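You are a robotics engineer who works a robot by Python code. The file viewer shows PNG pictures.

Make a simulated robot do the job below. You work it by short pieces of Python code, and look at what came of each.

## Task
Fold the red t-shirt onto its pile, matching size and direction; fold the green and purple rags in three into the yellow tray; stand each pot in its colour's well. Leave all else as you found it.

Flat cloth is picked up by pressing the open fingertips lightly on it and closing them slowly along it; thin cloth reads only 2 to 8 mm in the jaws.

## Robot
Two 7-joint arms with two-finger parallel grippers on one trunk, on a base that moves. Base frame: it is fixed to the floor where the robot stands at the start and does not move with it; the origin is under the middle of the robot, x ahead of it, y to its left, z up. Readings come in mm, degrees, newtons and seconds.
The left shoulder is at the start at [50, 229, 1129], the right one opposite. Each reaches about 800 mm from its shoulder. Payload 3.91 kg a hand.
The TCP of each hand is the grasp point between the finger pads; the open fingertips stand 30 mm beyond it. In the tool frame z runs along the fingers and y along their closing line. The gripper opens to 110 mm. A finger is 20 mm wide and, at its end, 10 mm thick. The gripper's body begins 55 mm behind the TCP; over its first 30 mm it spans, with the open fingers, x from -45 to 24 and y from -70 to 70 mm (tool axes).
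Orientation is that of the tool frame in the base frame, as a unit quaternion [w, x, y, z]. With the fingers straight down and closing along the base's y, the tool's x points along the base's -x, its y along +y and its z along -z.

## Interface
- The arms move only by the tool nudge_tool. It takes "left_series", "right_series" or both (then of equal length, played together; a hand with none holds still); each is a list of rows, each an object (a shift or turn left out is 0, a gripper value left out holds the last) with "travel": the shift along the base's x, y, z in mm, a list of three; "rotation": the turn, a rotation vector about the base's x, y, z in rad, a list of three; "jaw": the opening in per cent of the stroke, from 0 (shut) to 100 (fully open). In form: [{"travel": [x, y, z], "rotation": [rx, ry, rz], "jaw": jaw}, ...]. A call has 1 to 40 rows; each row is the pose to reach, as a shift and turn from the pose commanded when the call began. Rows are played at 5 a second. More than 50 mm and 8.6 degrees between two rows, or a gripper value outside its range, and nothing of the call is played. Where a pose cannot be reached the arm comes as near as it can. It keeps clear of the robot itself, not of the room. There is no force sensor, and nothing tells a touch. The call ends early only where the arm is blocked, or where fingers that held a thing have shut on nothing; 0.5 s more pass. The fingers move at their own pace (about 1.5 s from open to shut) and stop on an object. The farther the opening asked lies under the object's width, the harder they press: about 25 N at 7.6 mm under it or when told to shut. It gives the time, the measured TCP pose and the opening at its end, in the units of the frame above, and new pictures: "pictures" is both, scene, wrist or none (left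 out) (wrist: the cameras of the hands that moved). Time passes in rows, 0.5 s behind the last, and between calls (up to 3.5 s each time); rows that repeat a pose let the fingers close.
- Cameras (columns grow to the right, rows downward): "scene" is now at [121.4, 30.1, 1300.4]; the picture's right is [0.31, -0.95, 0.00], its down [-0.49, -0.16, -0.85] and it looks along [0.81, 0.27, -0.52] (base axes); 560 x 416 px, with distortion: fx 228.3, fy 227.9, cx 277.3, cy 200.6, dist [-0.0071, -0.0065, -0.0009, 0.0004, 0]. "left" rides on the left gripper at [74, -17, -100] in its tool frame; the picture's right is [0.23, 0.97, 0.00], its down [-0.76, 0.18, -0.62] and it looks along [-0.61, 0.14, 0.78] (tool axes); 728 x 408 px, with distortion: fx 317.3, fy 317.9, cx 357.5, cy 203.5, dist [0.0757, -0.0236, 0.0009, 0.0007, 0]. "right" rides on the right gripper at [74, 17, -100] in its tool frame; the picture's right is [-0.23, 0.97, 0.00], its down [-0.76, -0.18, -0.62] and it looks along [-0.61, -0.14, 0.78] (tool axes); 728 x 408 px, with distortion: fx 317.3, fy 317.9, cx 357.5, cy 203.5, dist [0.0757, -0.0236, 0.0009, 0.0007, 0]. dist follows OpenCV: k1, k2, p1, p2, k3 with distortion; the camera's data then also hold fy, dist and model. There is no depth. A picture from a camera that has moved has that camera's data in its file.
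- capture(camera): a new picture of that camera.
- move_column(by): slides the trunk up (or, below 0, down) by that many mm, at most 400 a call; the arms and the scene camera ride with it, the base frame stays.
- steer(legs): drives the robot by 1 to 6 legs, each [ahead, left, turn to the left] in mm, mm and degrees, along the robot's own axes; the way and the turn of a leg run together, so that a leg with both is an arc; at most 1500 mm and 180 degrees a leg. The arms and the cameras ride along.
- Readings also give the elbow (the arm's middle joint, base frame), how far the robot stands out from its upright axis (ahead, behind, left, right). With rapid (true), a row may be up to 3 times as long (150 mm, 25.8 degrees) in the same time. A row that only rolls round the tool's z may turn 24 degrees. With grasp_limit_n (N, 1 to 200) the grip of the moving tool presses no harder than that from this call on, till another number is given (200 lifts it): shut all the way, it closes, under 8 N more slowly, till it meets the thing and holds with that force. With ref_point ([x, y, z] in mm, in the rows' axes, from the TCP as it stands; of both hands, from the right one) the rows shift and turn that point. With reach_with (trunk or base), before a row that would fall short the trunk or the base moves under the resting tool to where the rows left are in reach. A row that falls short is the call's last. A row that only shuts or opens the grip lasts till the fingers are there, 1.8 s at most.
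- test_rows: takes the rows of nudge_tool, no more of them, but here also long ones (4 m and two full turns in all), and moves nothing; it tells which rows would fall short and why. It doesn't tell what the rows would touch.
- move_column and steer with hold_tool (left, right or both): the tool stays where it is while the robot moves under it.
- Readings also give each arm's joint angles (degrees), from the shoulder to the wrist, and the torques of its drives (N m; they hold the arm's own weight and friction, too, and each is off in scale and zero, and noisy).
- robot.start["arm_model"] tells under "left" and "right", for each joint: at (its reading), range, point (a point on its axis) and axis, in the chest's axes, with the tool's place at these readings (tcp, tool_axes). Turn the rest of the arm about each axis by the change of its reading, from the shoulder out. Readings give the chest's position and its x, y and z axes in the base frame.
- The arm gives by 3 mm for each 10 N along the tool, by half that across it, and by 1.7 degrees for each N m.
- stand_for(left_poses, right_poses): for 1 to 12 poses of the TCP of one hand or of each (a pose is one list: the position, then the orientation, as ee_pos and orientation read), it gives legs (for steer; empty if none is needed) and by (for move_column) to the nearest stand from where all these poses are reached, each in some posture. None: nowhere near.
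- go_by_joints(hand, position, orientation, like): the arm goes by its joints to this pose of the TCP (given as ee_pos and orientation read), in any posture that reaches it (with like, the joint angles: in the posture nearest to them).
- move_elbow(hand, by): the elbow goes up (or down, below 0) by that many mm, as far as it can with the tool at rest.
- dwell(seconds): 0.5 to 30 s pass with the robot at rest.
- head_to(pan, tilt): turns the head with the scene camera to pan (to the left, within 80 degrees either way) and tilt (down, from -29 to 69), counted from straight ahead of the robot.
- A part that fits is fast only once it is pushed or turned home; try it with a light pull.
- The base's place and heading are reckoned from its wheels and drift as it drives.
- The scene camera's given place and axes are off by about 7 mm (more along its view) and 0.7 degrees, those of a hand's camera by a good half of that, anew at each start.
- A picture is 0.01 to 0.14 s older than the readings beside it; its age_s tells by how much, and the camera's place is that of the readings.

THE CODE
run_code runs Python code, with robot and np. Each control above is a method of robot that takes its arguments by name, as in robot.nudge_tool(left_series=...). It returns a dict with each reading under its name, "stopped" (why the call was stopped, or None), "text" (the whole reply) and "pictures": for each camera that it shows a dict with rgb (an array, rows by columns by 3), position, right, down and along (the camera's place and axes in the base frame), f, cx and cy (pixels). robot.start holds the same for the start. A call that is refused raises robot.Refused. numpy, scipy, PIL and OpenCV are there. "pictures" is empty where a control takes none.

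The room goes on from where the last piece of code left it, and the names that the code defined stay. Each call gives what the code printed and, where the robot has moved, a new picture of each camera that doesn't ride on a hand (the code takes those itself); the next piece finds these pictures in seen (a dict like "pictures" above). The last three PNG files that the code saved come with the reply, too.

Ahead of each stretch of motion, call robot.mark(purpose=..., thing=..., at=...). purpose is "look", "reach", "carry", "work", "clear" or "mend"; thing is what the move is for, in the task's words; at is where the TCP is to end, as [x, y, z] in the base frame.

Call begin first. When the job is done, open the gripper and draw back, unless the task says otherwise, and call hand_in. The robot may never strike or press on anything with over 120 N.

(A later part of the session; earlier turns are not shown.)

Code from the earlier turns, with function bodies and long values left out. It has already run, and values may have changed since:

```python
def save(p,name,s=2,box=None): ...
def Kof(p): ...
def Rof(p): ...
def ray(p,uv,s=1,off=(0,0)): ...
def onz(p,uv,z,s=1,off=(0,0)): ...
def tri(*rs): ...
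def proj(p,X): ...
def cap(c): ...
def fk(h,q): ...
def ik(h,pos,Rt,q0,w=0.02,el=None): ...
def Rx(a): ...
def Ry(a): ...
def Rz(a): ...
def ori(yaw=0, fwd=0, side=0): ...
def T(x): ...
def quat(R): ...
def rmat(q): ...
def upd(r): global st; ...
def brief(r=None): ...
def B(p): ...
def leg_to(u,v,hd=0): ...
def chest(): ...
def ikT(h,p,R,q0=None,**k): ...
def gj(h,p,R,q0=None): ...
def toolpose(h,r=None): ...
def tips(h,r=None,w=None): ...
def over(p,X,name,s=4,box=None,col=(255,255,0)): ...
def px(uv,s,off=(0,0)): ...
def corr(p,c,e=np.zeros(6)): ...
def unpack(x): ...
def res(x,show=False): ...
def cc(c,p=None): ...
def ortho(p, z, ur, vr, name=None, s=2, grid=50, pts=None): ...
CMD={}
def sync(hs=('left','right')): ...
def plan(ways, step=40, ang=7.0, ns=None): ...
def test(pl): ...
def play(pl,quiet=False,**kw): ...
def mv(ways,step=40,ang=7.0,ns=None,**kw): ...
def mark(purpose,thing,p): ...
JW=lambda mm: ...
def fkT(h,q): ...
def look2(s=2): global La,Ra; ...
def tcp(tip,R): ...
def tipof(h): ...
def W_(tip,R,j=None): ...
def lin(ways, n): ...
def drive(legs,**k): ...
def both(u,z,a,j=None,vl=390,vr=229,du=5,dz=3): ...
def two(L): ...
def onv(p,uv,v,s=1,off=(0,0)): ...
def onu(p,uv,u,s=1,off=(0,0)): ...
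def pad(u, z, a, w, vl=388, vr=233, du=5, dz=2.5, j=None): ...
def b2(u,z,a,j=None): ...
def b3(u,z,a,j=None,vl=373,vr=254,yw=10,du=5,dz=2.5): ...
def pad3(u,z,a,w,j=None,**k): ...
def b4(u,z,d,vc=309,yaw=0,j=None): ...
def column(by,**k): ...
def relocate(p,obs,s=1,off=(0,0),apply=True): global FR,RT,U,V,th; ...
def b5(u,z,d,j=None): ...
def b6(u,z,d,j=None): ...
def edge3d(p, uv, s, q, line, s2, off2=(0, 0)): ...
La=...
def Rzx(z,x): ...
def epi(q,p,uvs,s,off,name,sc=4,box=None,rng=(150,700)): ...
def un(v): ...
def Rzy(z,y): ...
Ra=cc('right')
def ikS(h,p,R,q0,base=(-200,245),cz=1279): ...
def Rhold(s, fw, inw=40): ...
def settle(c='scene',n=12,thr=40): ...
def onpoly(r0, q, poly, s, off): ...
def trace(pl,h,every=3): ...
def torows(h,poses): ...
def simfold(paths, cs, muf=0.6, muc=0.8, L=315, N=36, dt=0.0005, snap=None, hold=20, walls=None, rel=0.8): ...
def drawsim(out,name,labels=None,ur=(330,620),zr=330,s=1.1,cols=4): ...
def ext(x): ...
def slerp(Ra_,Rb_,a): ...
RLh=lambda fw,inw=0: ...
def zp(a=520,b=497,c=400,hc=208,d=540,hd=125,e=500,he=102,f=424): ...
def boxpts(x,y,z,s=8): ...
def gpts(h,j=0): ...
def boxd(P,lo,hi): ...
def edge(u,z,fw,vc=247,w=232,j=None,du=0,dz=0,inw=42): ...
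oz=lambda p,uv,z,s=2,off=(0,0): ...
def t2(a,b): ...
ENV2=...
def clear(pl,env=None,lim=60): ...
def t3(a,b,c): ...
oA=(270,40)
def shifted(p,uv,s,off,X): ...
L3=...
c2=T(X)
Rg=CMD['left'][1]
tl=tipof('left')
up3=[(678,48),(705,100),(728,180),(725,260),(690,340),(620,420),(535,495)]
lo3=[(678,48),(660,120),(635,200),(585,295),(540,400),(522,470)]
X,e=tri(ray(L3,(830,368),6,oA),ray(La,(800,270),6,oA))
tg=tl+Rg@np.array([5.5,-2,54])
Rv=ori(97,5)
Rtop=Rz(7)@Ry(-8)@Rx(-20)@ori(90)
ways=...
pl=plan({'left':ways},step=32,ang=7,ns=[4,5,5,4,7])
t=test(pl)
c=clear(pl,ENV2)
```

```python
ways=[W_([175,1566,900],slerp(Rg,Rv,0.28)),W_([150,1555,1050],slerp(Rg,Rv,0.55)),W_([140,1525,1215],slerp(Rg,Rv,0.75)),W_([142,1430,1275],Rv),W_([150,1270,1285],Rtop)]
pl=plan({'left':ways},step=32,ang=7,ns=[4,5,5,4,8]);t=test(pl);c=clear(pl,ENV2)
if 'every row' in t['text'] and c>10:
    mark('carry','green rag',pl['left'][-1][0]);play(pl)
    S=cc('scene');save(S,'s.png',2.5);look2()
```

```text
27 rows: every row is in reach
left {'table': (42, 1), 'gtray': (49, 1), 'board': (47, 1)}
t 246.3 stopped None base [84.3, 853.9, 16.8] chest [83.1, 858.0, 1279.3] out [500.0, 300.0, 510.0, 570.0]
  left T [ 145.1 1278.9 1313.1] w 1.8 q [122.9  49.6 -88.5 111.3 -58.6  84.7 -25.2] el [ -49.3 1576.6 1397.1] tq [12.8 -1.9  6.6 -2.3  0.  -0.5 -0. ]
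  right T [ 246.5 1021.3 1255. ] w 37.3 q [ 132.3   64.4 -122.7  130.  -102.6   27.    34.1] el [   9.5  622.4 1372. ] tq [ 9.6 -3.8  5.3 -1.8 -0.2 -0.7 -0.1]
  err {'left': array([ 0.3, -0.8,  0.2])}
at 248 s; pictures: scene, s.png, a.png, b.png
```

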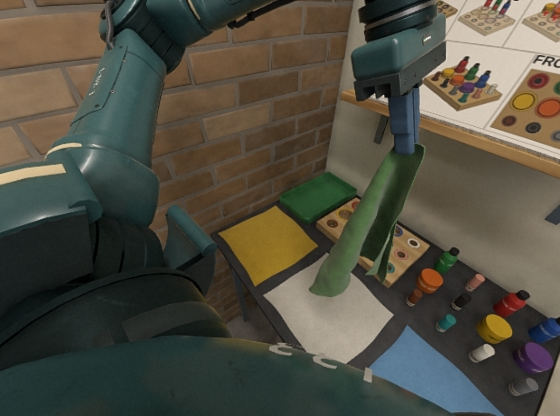

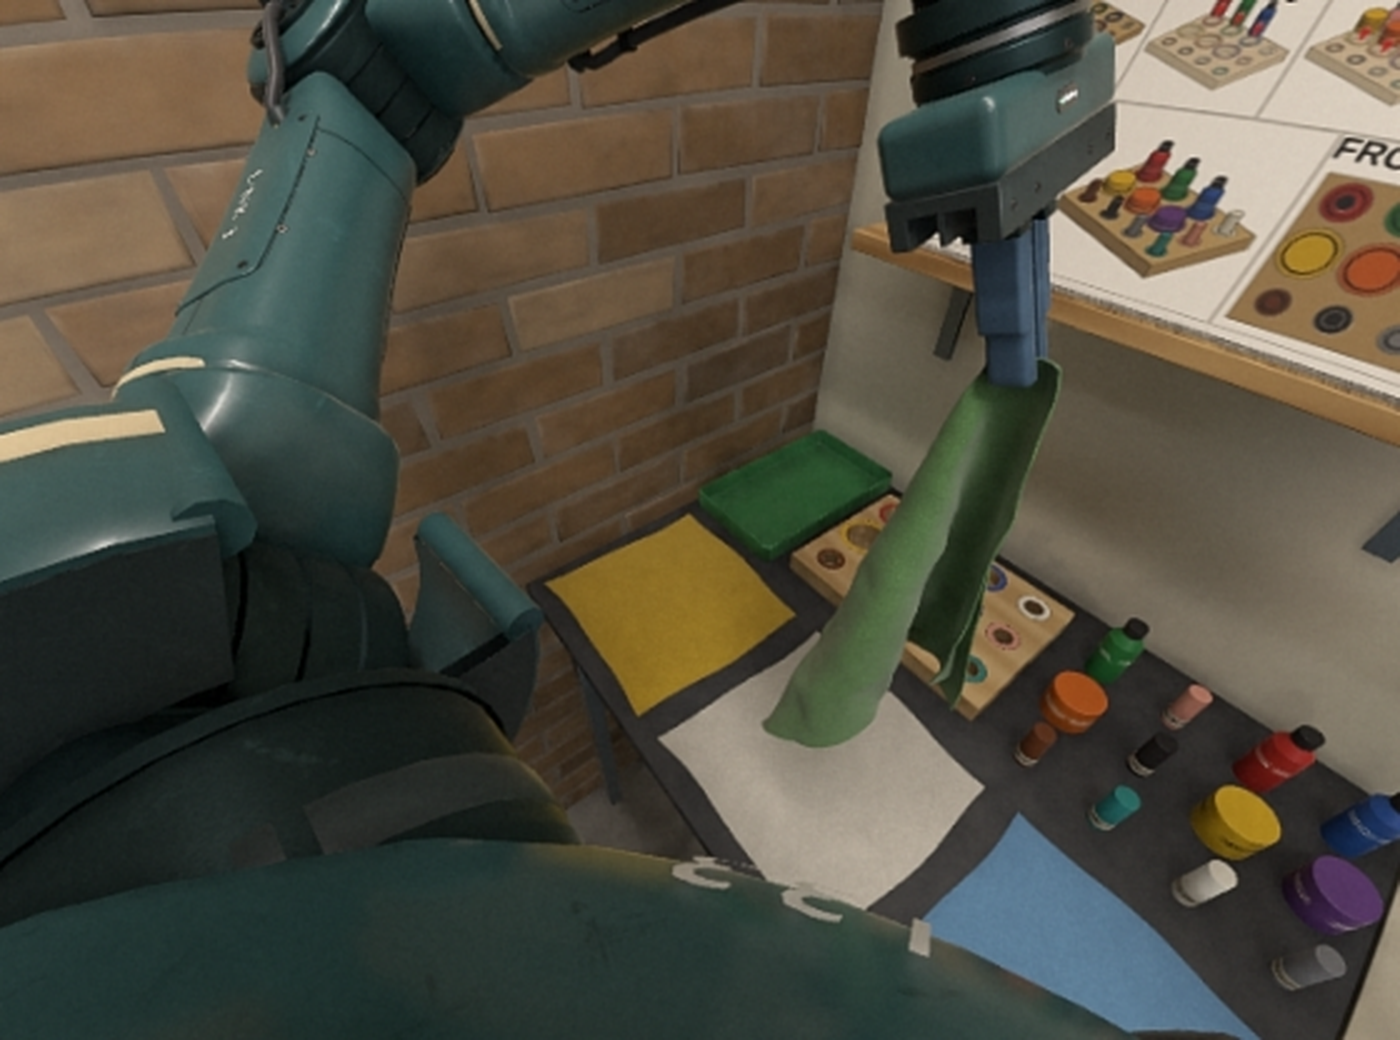

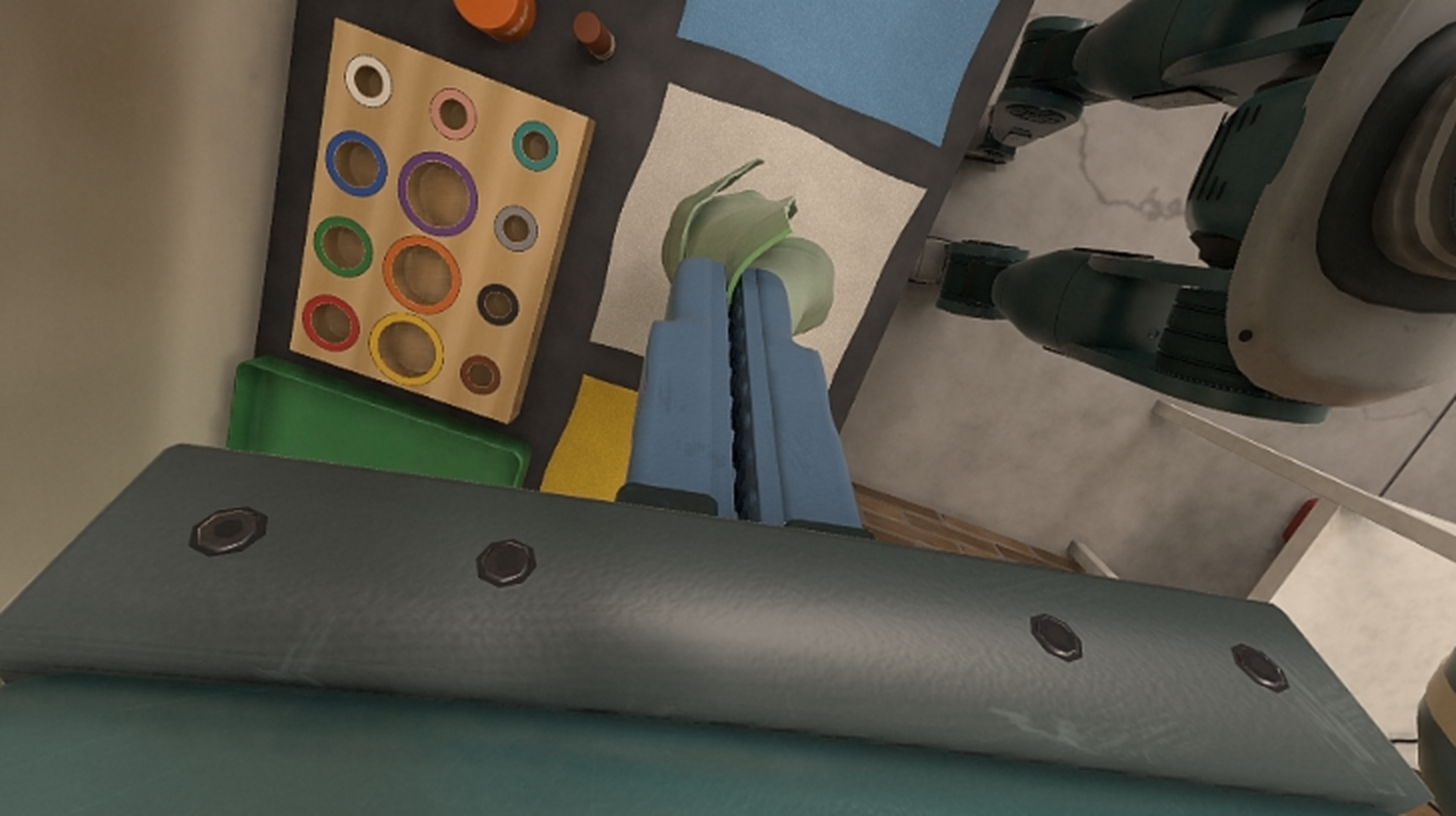

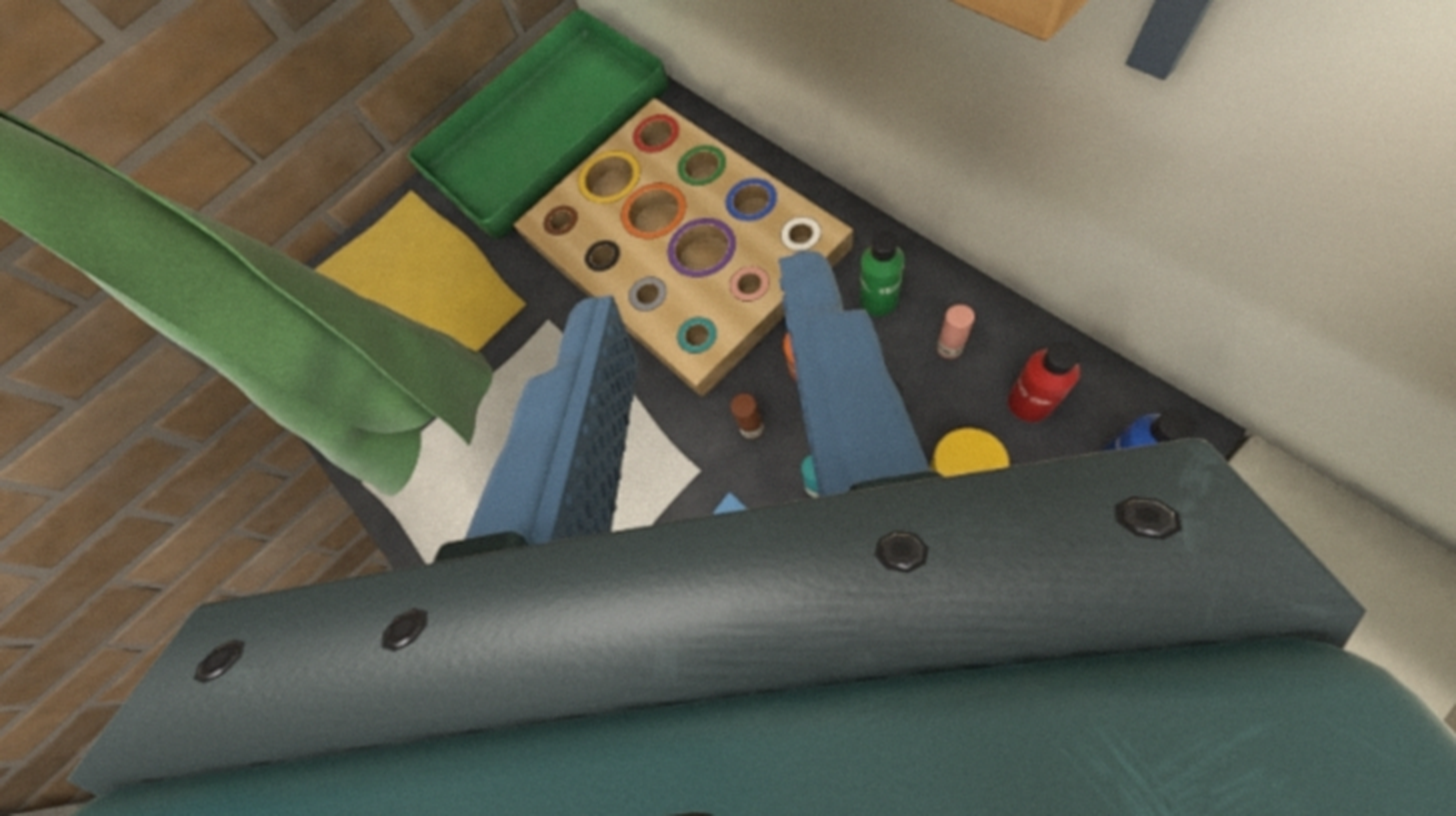

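```python
S=cc('scene');look2()
oS=(290,130);oL=(310,60);oR=(130,110)
save(S,'s.png',6,(290,130,440,310));save(La,'a.png',8,(310,60,440,180));save(Ra,'b.png',7,(130,110,270,260))
print([oz(S,uv,802,2.5) for uv in [(546,583),(640,713),(795,615),(690,515)]])
```

```text
[array([  18., 1717.,  802.]), array([  16., 1469.,  802.]), array([ 262., 1460.,  802.]), array([ 269., 1706.,  802.])]
at 251 s; pictures: s.png, a.png, b.png
```

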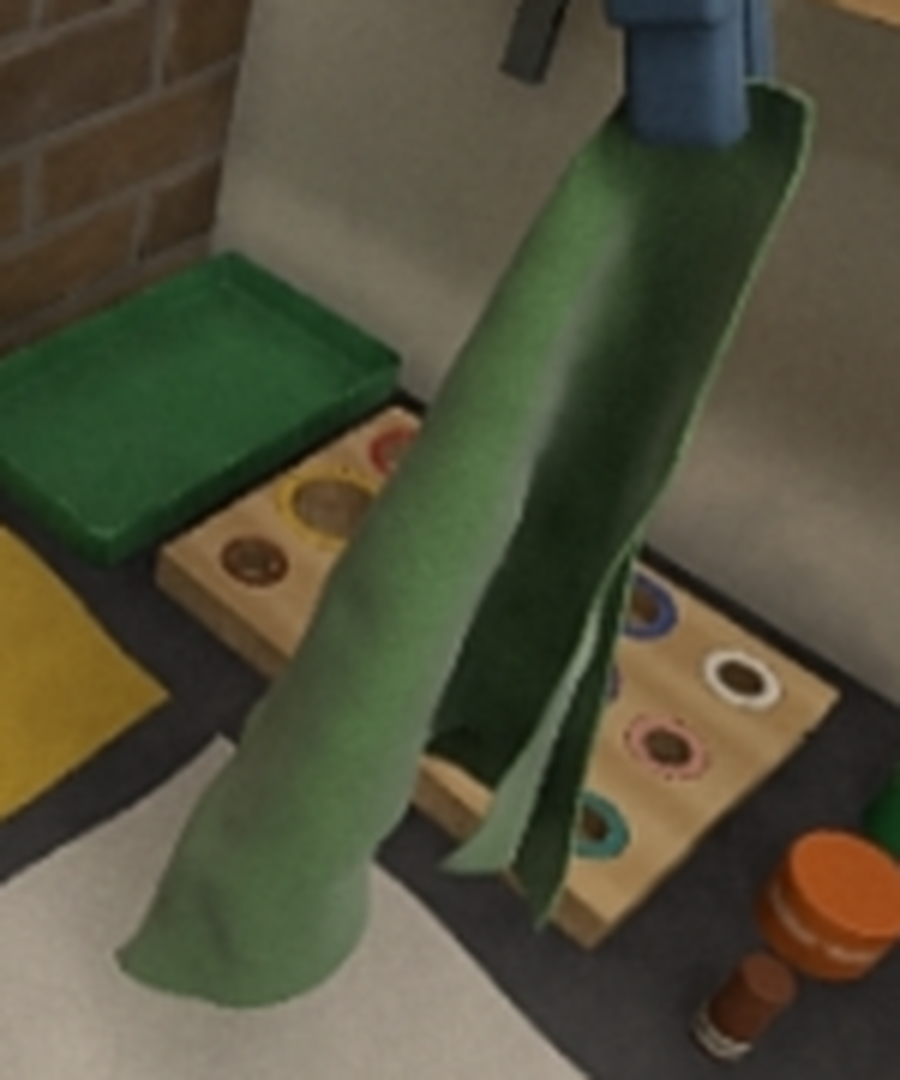

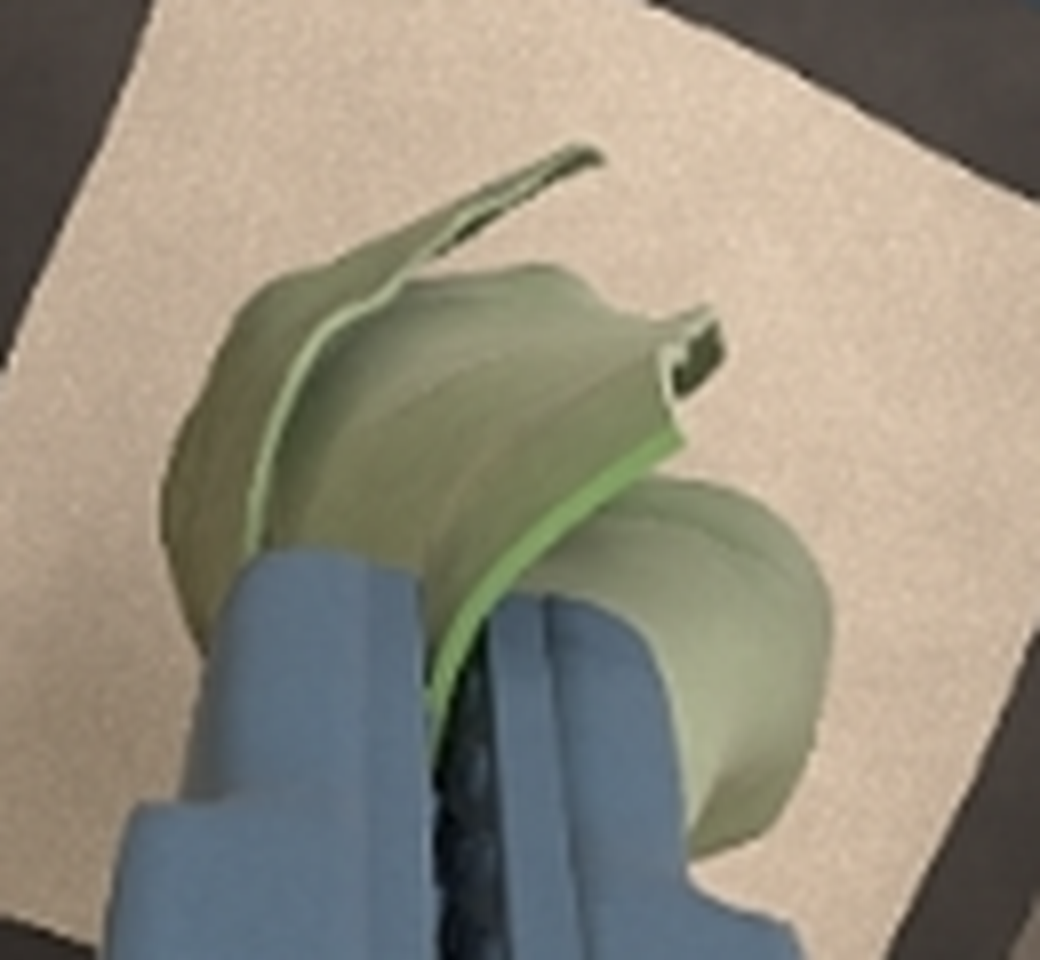

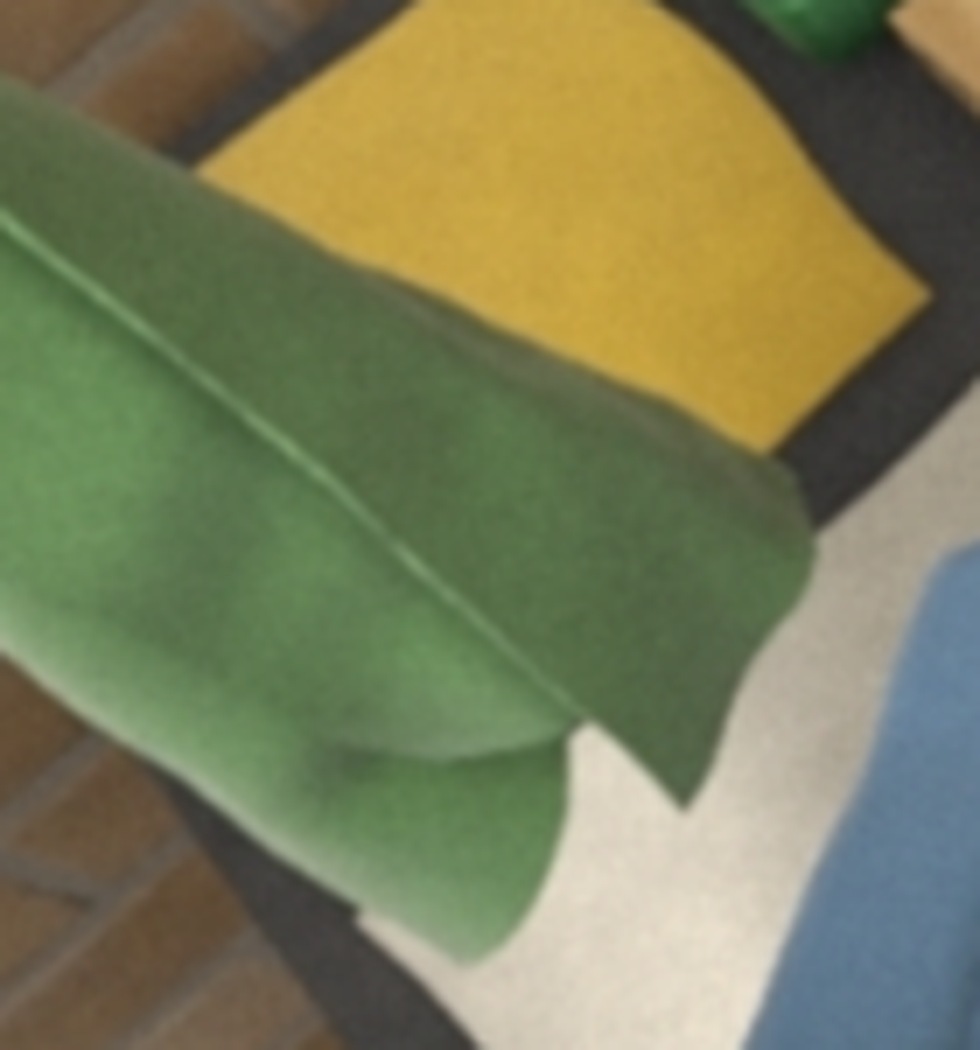

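```python
def t3(a,b,c):
    rs=[r for r in [a and ray(S,a,6,oS),b and ray(La,b,8,oL),c and ray(Ra,c,7,oR)] if r]
    X,e=tri(*rs);return T(X).round(1),e
tl=tipof('left');Rl=CMD['left'][1]
P2=t3((540,925),(600,157),(685,812));P1=t3((442,864),(718,350),(320,745));print('outer',P2,'inner',P1, t3((442,864),(718,350),None))
A_=t3((808,100),(682,440),None);print('A',A_,Rl.T@(A_[0]-tl))
print('len e1',np.linalg.norm(P1[0]-A_[0]),'outer from tip',np.linalg.norm(P2[0]-tl))
print('low',t3((120,962),(690,860),None),t3((120,962),None,(360,915)))
```

```text
outer (array([ 151.3, 1220.5, 1024.3]), [0.6, 1.0, 0.8]) inner (array([ 123.9, 1244.7, 1062.9]), [4.7, 5.2, 4.1]) (array([ 126.5, 1244. , 1052. ]), [2.8, 2.8])
A (array([ 142.7, 1251.1, 1305.1]), [0.3, 0.3]) [ 24.1   6.7 -13.8]
len e1 243.01283916698705 outer from tip 265.3609428683883
low (array([  87.6, 1331.6,  904.1]), [1.6, 1.6]) (array([  68.4, 1315.2,  948.1]), [1.2, 1.2])
at 251 s; pictures: none, as the robot has not moved
```

```python
BCl=[(722,355),(715,320),(700,308),(650,320),(610,305),(550,265),(400,280)]
for uv in [(330,745),(360,750),(400,757),(470,760),(540,745),(580,722)]: print('BC',uv,onpoly(ray(Ra,uv,7,oR),La,BCl,8,oL),onpoly(ray(Ra,uv,7,oR),S,[(442,864),(470,872),(500,870),(515,858),(530,800)],6,oS))
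BAl=[(682,440),(668,400),(662,355),(685,330),(700,312),(722,335),(720,360),(685,395)]
for uv in [(442,864),(480,835),(520,750),(580,650),(620,560),(675,470)]: print('BA',uv,onpoly(ray(S,uv,6,oS),La,BAl,8,oL))
De=[(600,157),(575,150),(470,215),(400,280),(320,335),(270,440)]
for uv in [(685,812),(582,715),(400,550),(250,420),(100,295)]: print('D edge',uv,onpoly(ray(Ra,uv,7,oR),La,De,8,oL))
save(La,'a.png',24,(375,85,415,120));save(S,'s.png',16,(350,235,400,290));save(Ra,'b.png',14,(155,180,240,250))
```

```text
BC (330, 745) (array([ 127.1, 1241.9, 1070.6]), 0.6) (array([ 130.2, 1231.9, 1081.2]), 0.1)
BC (360, 750) (array([ 128.2, 1240.9, 1066.3]), 0.0) (array([ 131.5, 1231.7, 1076.3]), 0.1)
BC (400, 757) (array([ 131.1, 1237.7, 1062.7]), 0.0) (array([ 133.3, 1231.5, 1069.5]), 0.1)
BC (470, 760) (array([ 135.3, 1239.2, 1049.3]), 0.0) (array([ 134. , 1242.9, 1044.9]), 0.0)
BC (540, 745) (array([ 142.7, 1240.3, 1038.9]), 0.0) (array([ 141.8, 1243.3, 1035.2]), 0.0)
BC (580, 722) (array([ 150.1, 1238.8, 1038.2]), 0.0) (array([ 146.5, 1250.9, 1023.5]), 0.0)
BA (442, 864) (array([ 131.7, 1248.6, 1043.2]), 0.0)
BA (480, 835) (array([ 134.3, 1243.1, 1064.5]), 0.0)
BA (520, 750) (array([ 136.3, 1244.3, 1105.4]), 0.0)
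BA (580, 650) (array([ 137.1, 1242.2, 1151.6]), 0.0)
BA (620, 560) (array([ 138.9, 1243.8, 1183.6]), 0.0)
BA (675, 470) (array([ 139.6, 1242.3, 1215.2]), 0.2)
D edge (685, 812) (array([ 151. , 1221.1, 1023.2]), 0.8)
D edge (582, 715) (array([ 155.5, 1224.4, 1056.7]), 0.1)
D edge (400, 550) (array([ 160.9, 1234. , 1099.5]), 0.1)
D edge (250, 420) (array([ 164.1, 1240.8, 1128.1]), 0.0)
D edge (100, 295) (array([ 166.2, 1246.9, 1152. ]), 0.0)
at 251 s; pictures: a.png, s.png, b.png
```

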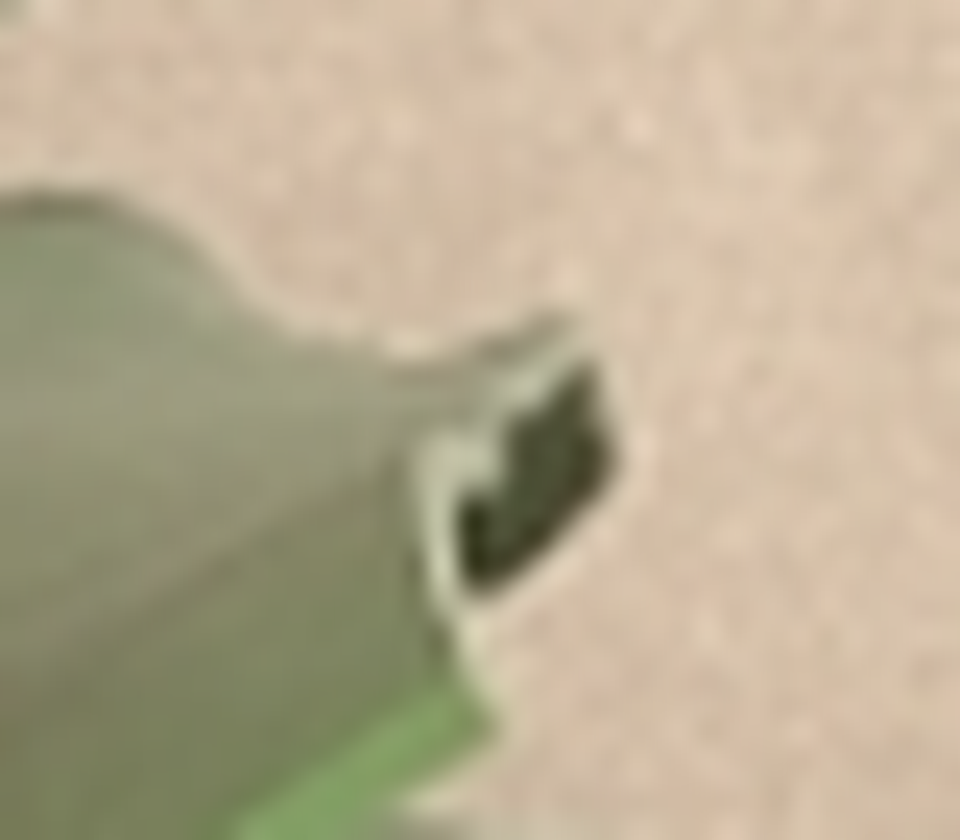

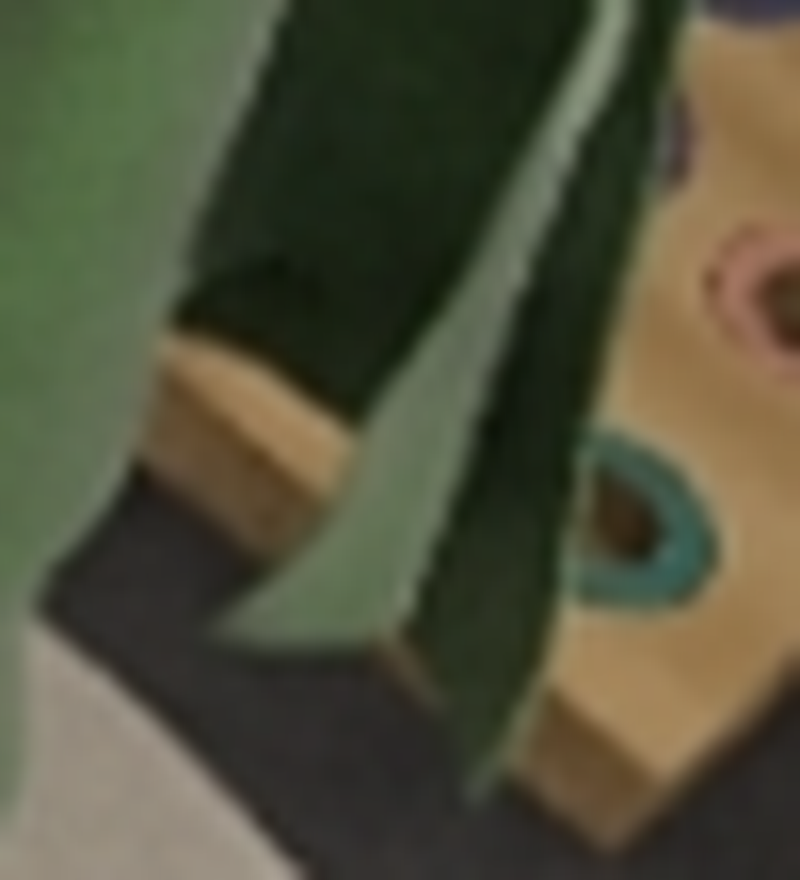

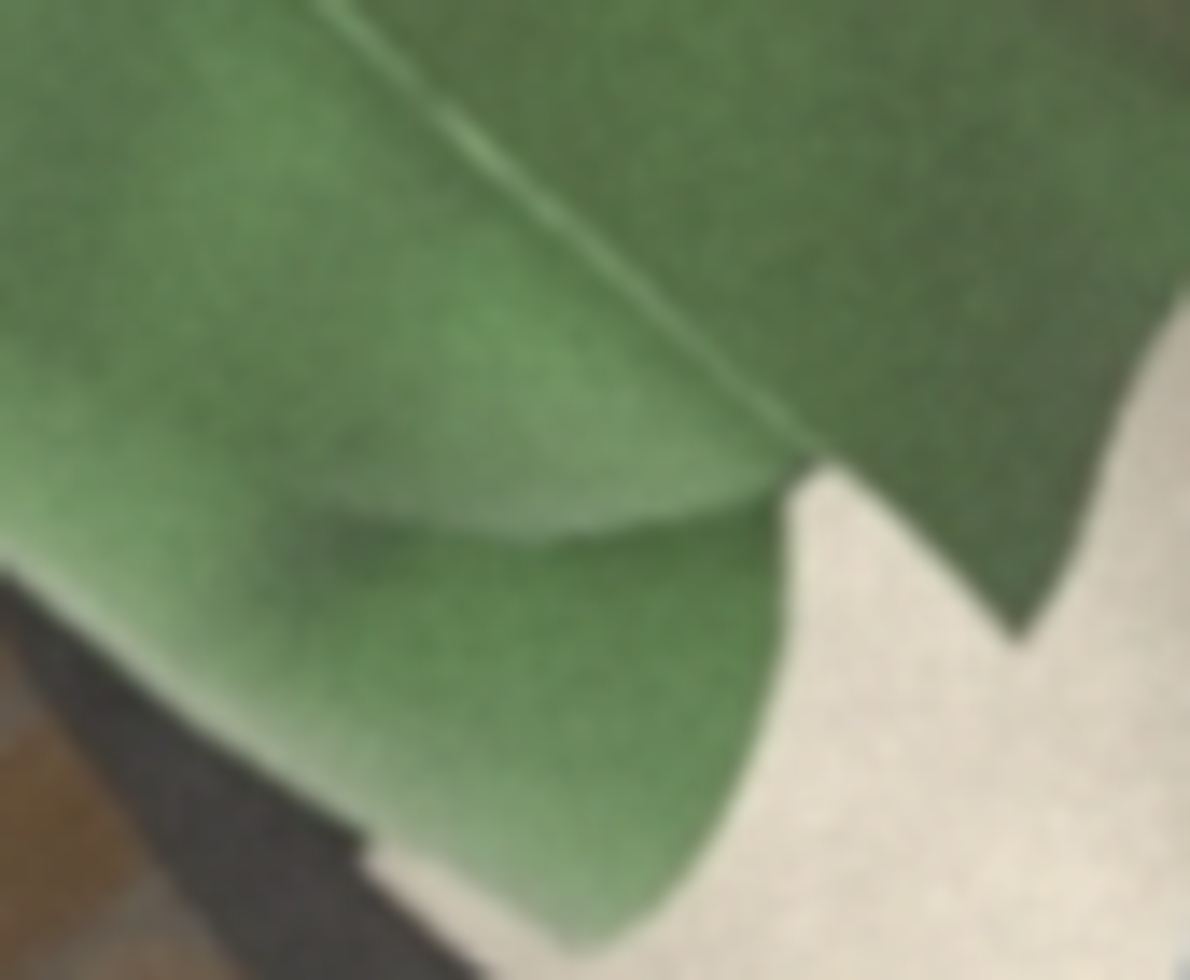

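```python
RLi=lambda fw,inw: Rhold(-1,fw,inw)
Rl1=Rz(5)@RLi(14,62)
for fR,tipR in [((0.5,0.86,-0.05),(135,1095,1070)),((0.62,0.76,-0.15),(125,1105,1080))]:
    Rr1=Rzx(fR,[0,0,1])
    pl=plan(two([(W_([215,1265,1300],Rl1),W_(tipR,Rr1,JW(32)))]),ang=5,step=25);t=test(pl);trace(pl,'left',5);trace(pl,'right',3)
```

```text
10 rows: every row is in reach
5 [112.  58. -84. 109. -53.  70. -41.] 0.0 el [ -65. 1602. 1351.] wr [ 138. 1407. 1454.]
10 [ 99.  61. -79. 103. -39.  60. -62.] 0.0 el [ -68. 1611. 1308.] wr [ 173. 1456. 1400.]
3 [ 108.   70. -113.  140. -145.   24.   60.] 0.0 el [  11.  609. 1310.] wr [ 105.  891. 1268.]
6 [  37.   68.  -57.  143. -164.   25.   51.] 0.0 el [ -21.  609. 1181.] wr [  69.  895. 1188.]
9 [  -3.   54.  -35.  140. -164.   14.   23.] 0.0 el [-105.  637. 1086.] wr [  35.  902. 1108.]
10 [  -8.   51.  -35.  137. -164.    8.   17.] 0.0 el [-126.  645. 1074.] wr [  24.  905. 1081.]
10 rows: right hand would fall short: row 5, 6, 7, 8, 9, 10 (row 5: joint 4 at its end (1 is at the shoulder); short by 24.0 mm and 2.0 degrees; the last pose is in reach with the trunk moved by -350.0 mm; with reach_with the robot looks for a place from which the rows are in reach)
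5 [112.  58. -84. 109. -53.  70. -41.] 0.0 el [ -65. 1602. 1351.] wr [ 138. 1407. 1454.]
10 [ 99.  61. -79. 103. -39.  60. -62.] 0.0 el [ -68. 1611. 1308.] wr [ 173. 1456. 1400.]
3 [ 111.   68. -113.  141. -145.   30.   65.] 0.0 el [  19.  615. 1319.] wr [  96.  902. 1277.]
6 [  46.   65.  -65.  144. -164.   34.   55.] 16.6 el [   3.  619. 1185.] wr [  68.  912. 1201.]
9 [ -10.   38.  -30.  144. -164.   31.   12.] 14.0 el [-143.  691. 1031.] wr [  13.  930. 1123.]
10 [ -18.   32.  -28.  144. -164.   28.    3.] 6.5 el [-189.  712. 1021.] wr [  -9.  937. 1106.]
at 251 s; pictures: scene
```

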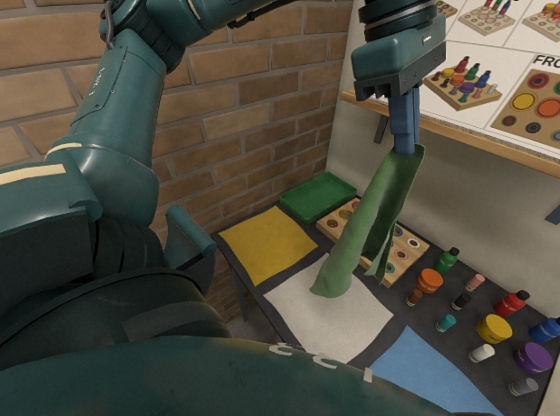

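```python
pl=plan({'left':[W_([250,1285,1305],Rl1)]},ang=5,step=25);t=test(pl);trace(pl,'left',3);c=clear(pl,ENV2)
if 'every row' in t['text'] and c>20:
    mark('work','green rag',pl['left'][-1][0]);play(pl);upd(robot.dwell(seconds=1.5))
    S=cc('scene');save(S,'s.png',2.5);look2()
```

```text
9 rows: every row is in reach
3 [116.  55. -86. 107. -55.  76. -37.] 0.0 el [ -57. 1594. 1365.] wr [ 140. 1393. 1470.]
6 [107.  57. -83. 101. -48.  69. -51.] 0.0 el [ -58. 1602. 1337.] wr [ 172. 1439. 1441.]
9 [ 98.  57. -78.  92. -38.  65. -67.] 0.0 el [ -48. 1601. 1309.] wr [ 208. 1476. 1405.]
left {}
t 253.1 stopped None base [84.3, 853.9, 16.8] chest [83.2, 858.0, 1280.0] out [550.0, 300.0, 540.0, 570.0]
  left T [ 245.  1311.6 1318.5] w 1.8 q [ 98.   56.5 -78.3  92.3 -37.7  64.7 -67. ] el [ -48.5 1600.7 1310.1] tq [16.6 -0.5  7.8 -0.4  0.7 -0.7  0. ]
  right T [ 246.6 1021.6 1254.7] w 37.3 q [ 132.2   64.5 -122.8  130.1 -102.8   26.9   34.2] el [   9.5  622.4 1372. ] tq [ 9.9 -3.6  5.2 -1.9 -0.2 -0.7 -0.1]
  err {'left': array([ 0.7,  0.6, -0.2])}
at 256 s; pictures: scene, s.png, a.png, b.png
```

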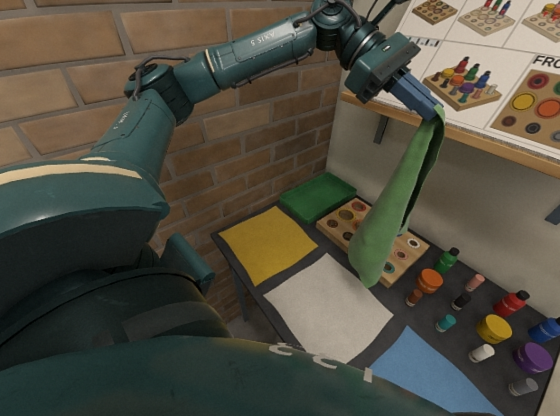

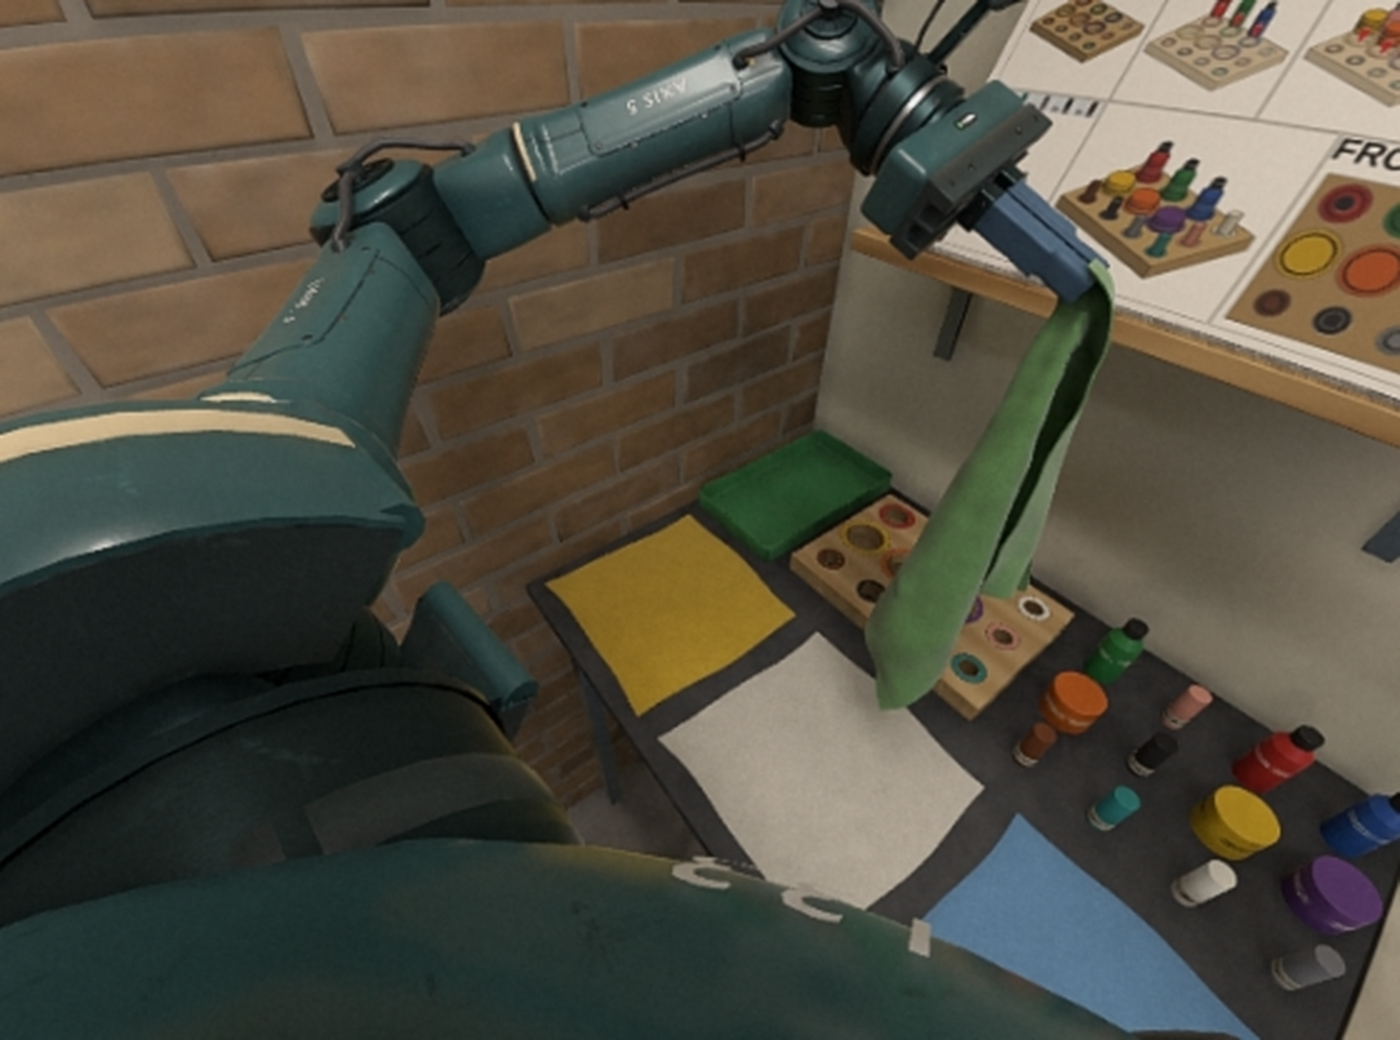

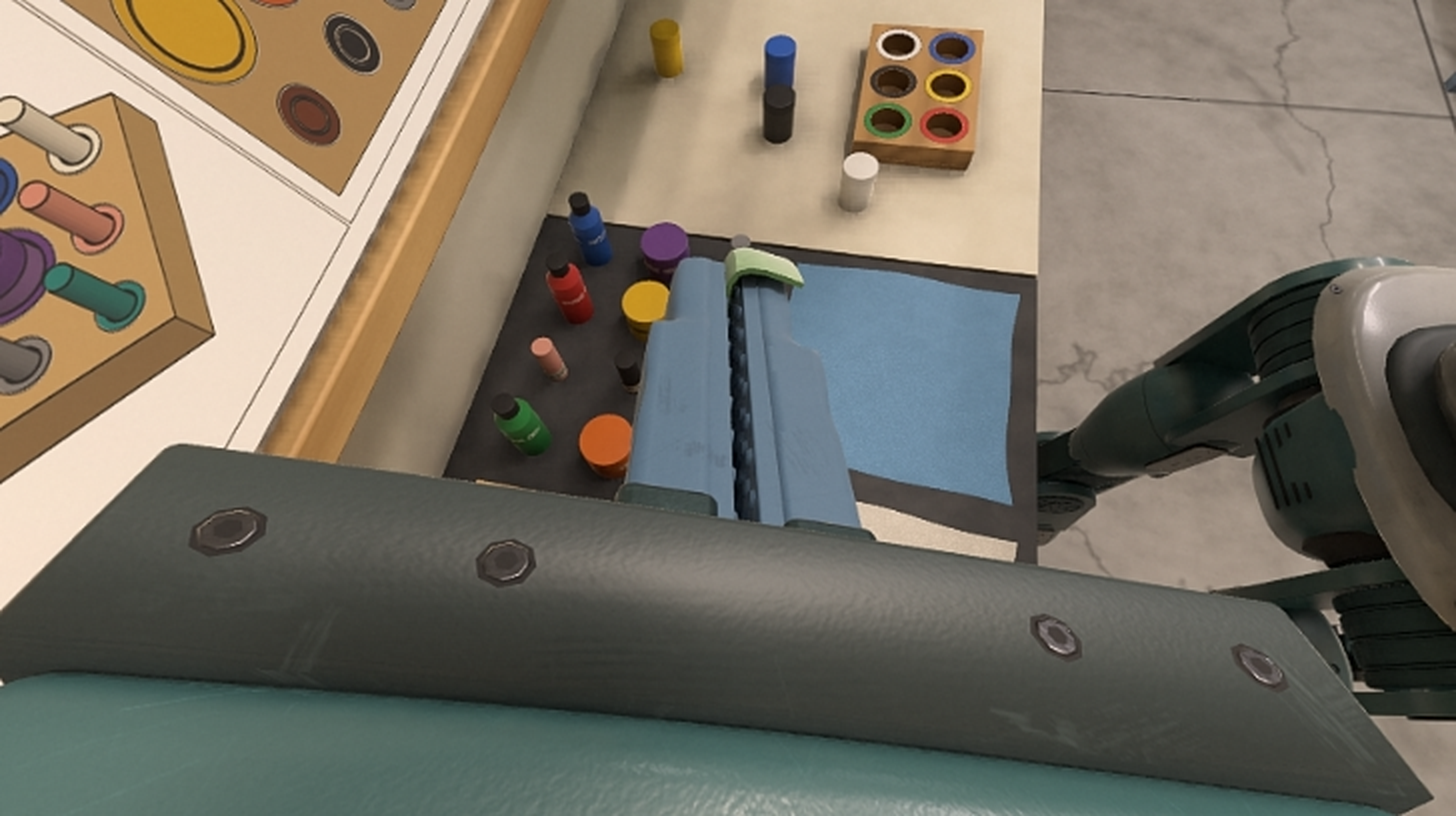

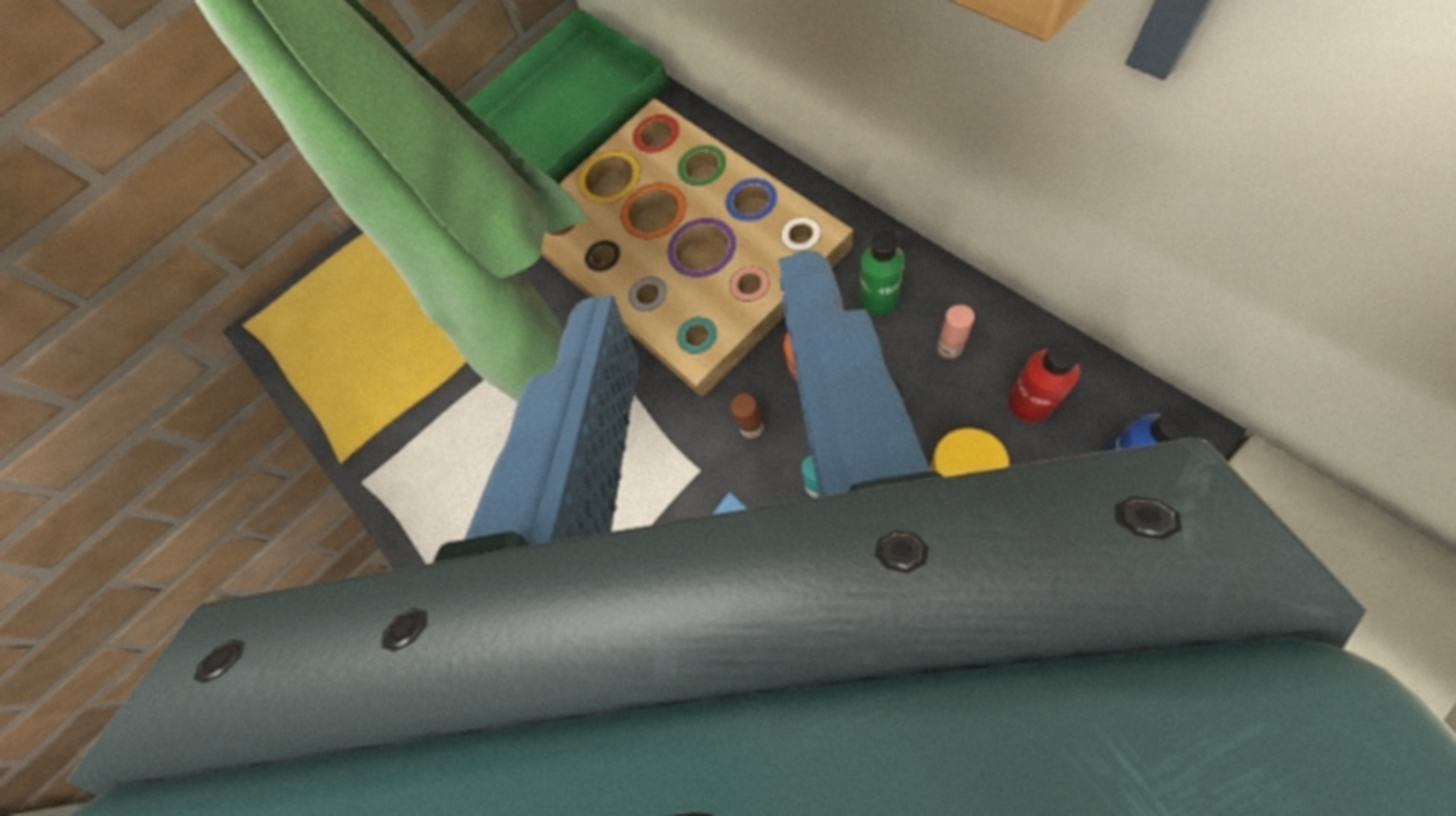

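```python
S=cc('scene');look2()
oS=(330,160);oR=(170,30)
save(S,'s.png',8,(330,160,440,295));save(Ra,'b.png',7,(170,30,320,190))
```

```text
at 259 s; pictures: a.png, s.png, b.png
```

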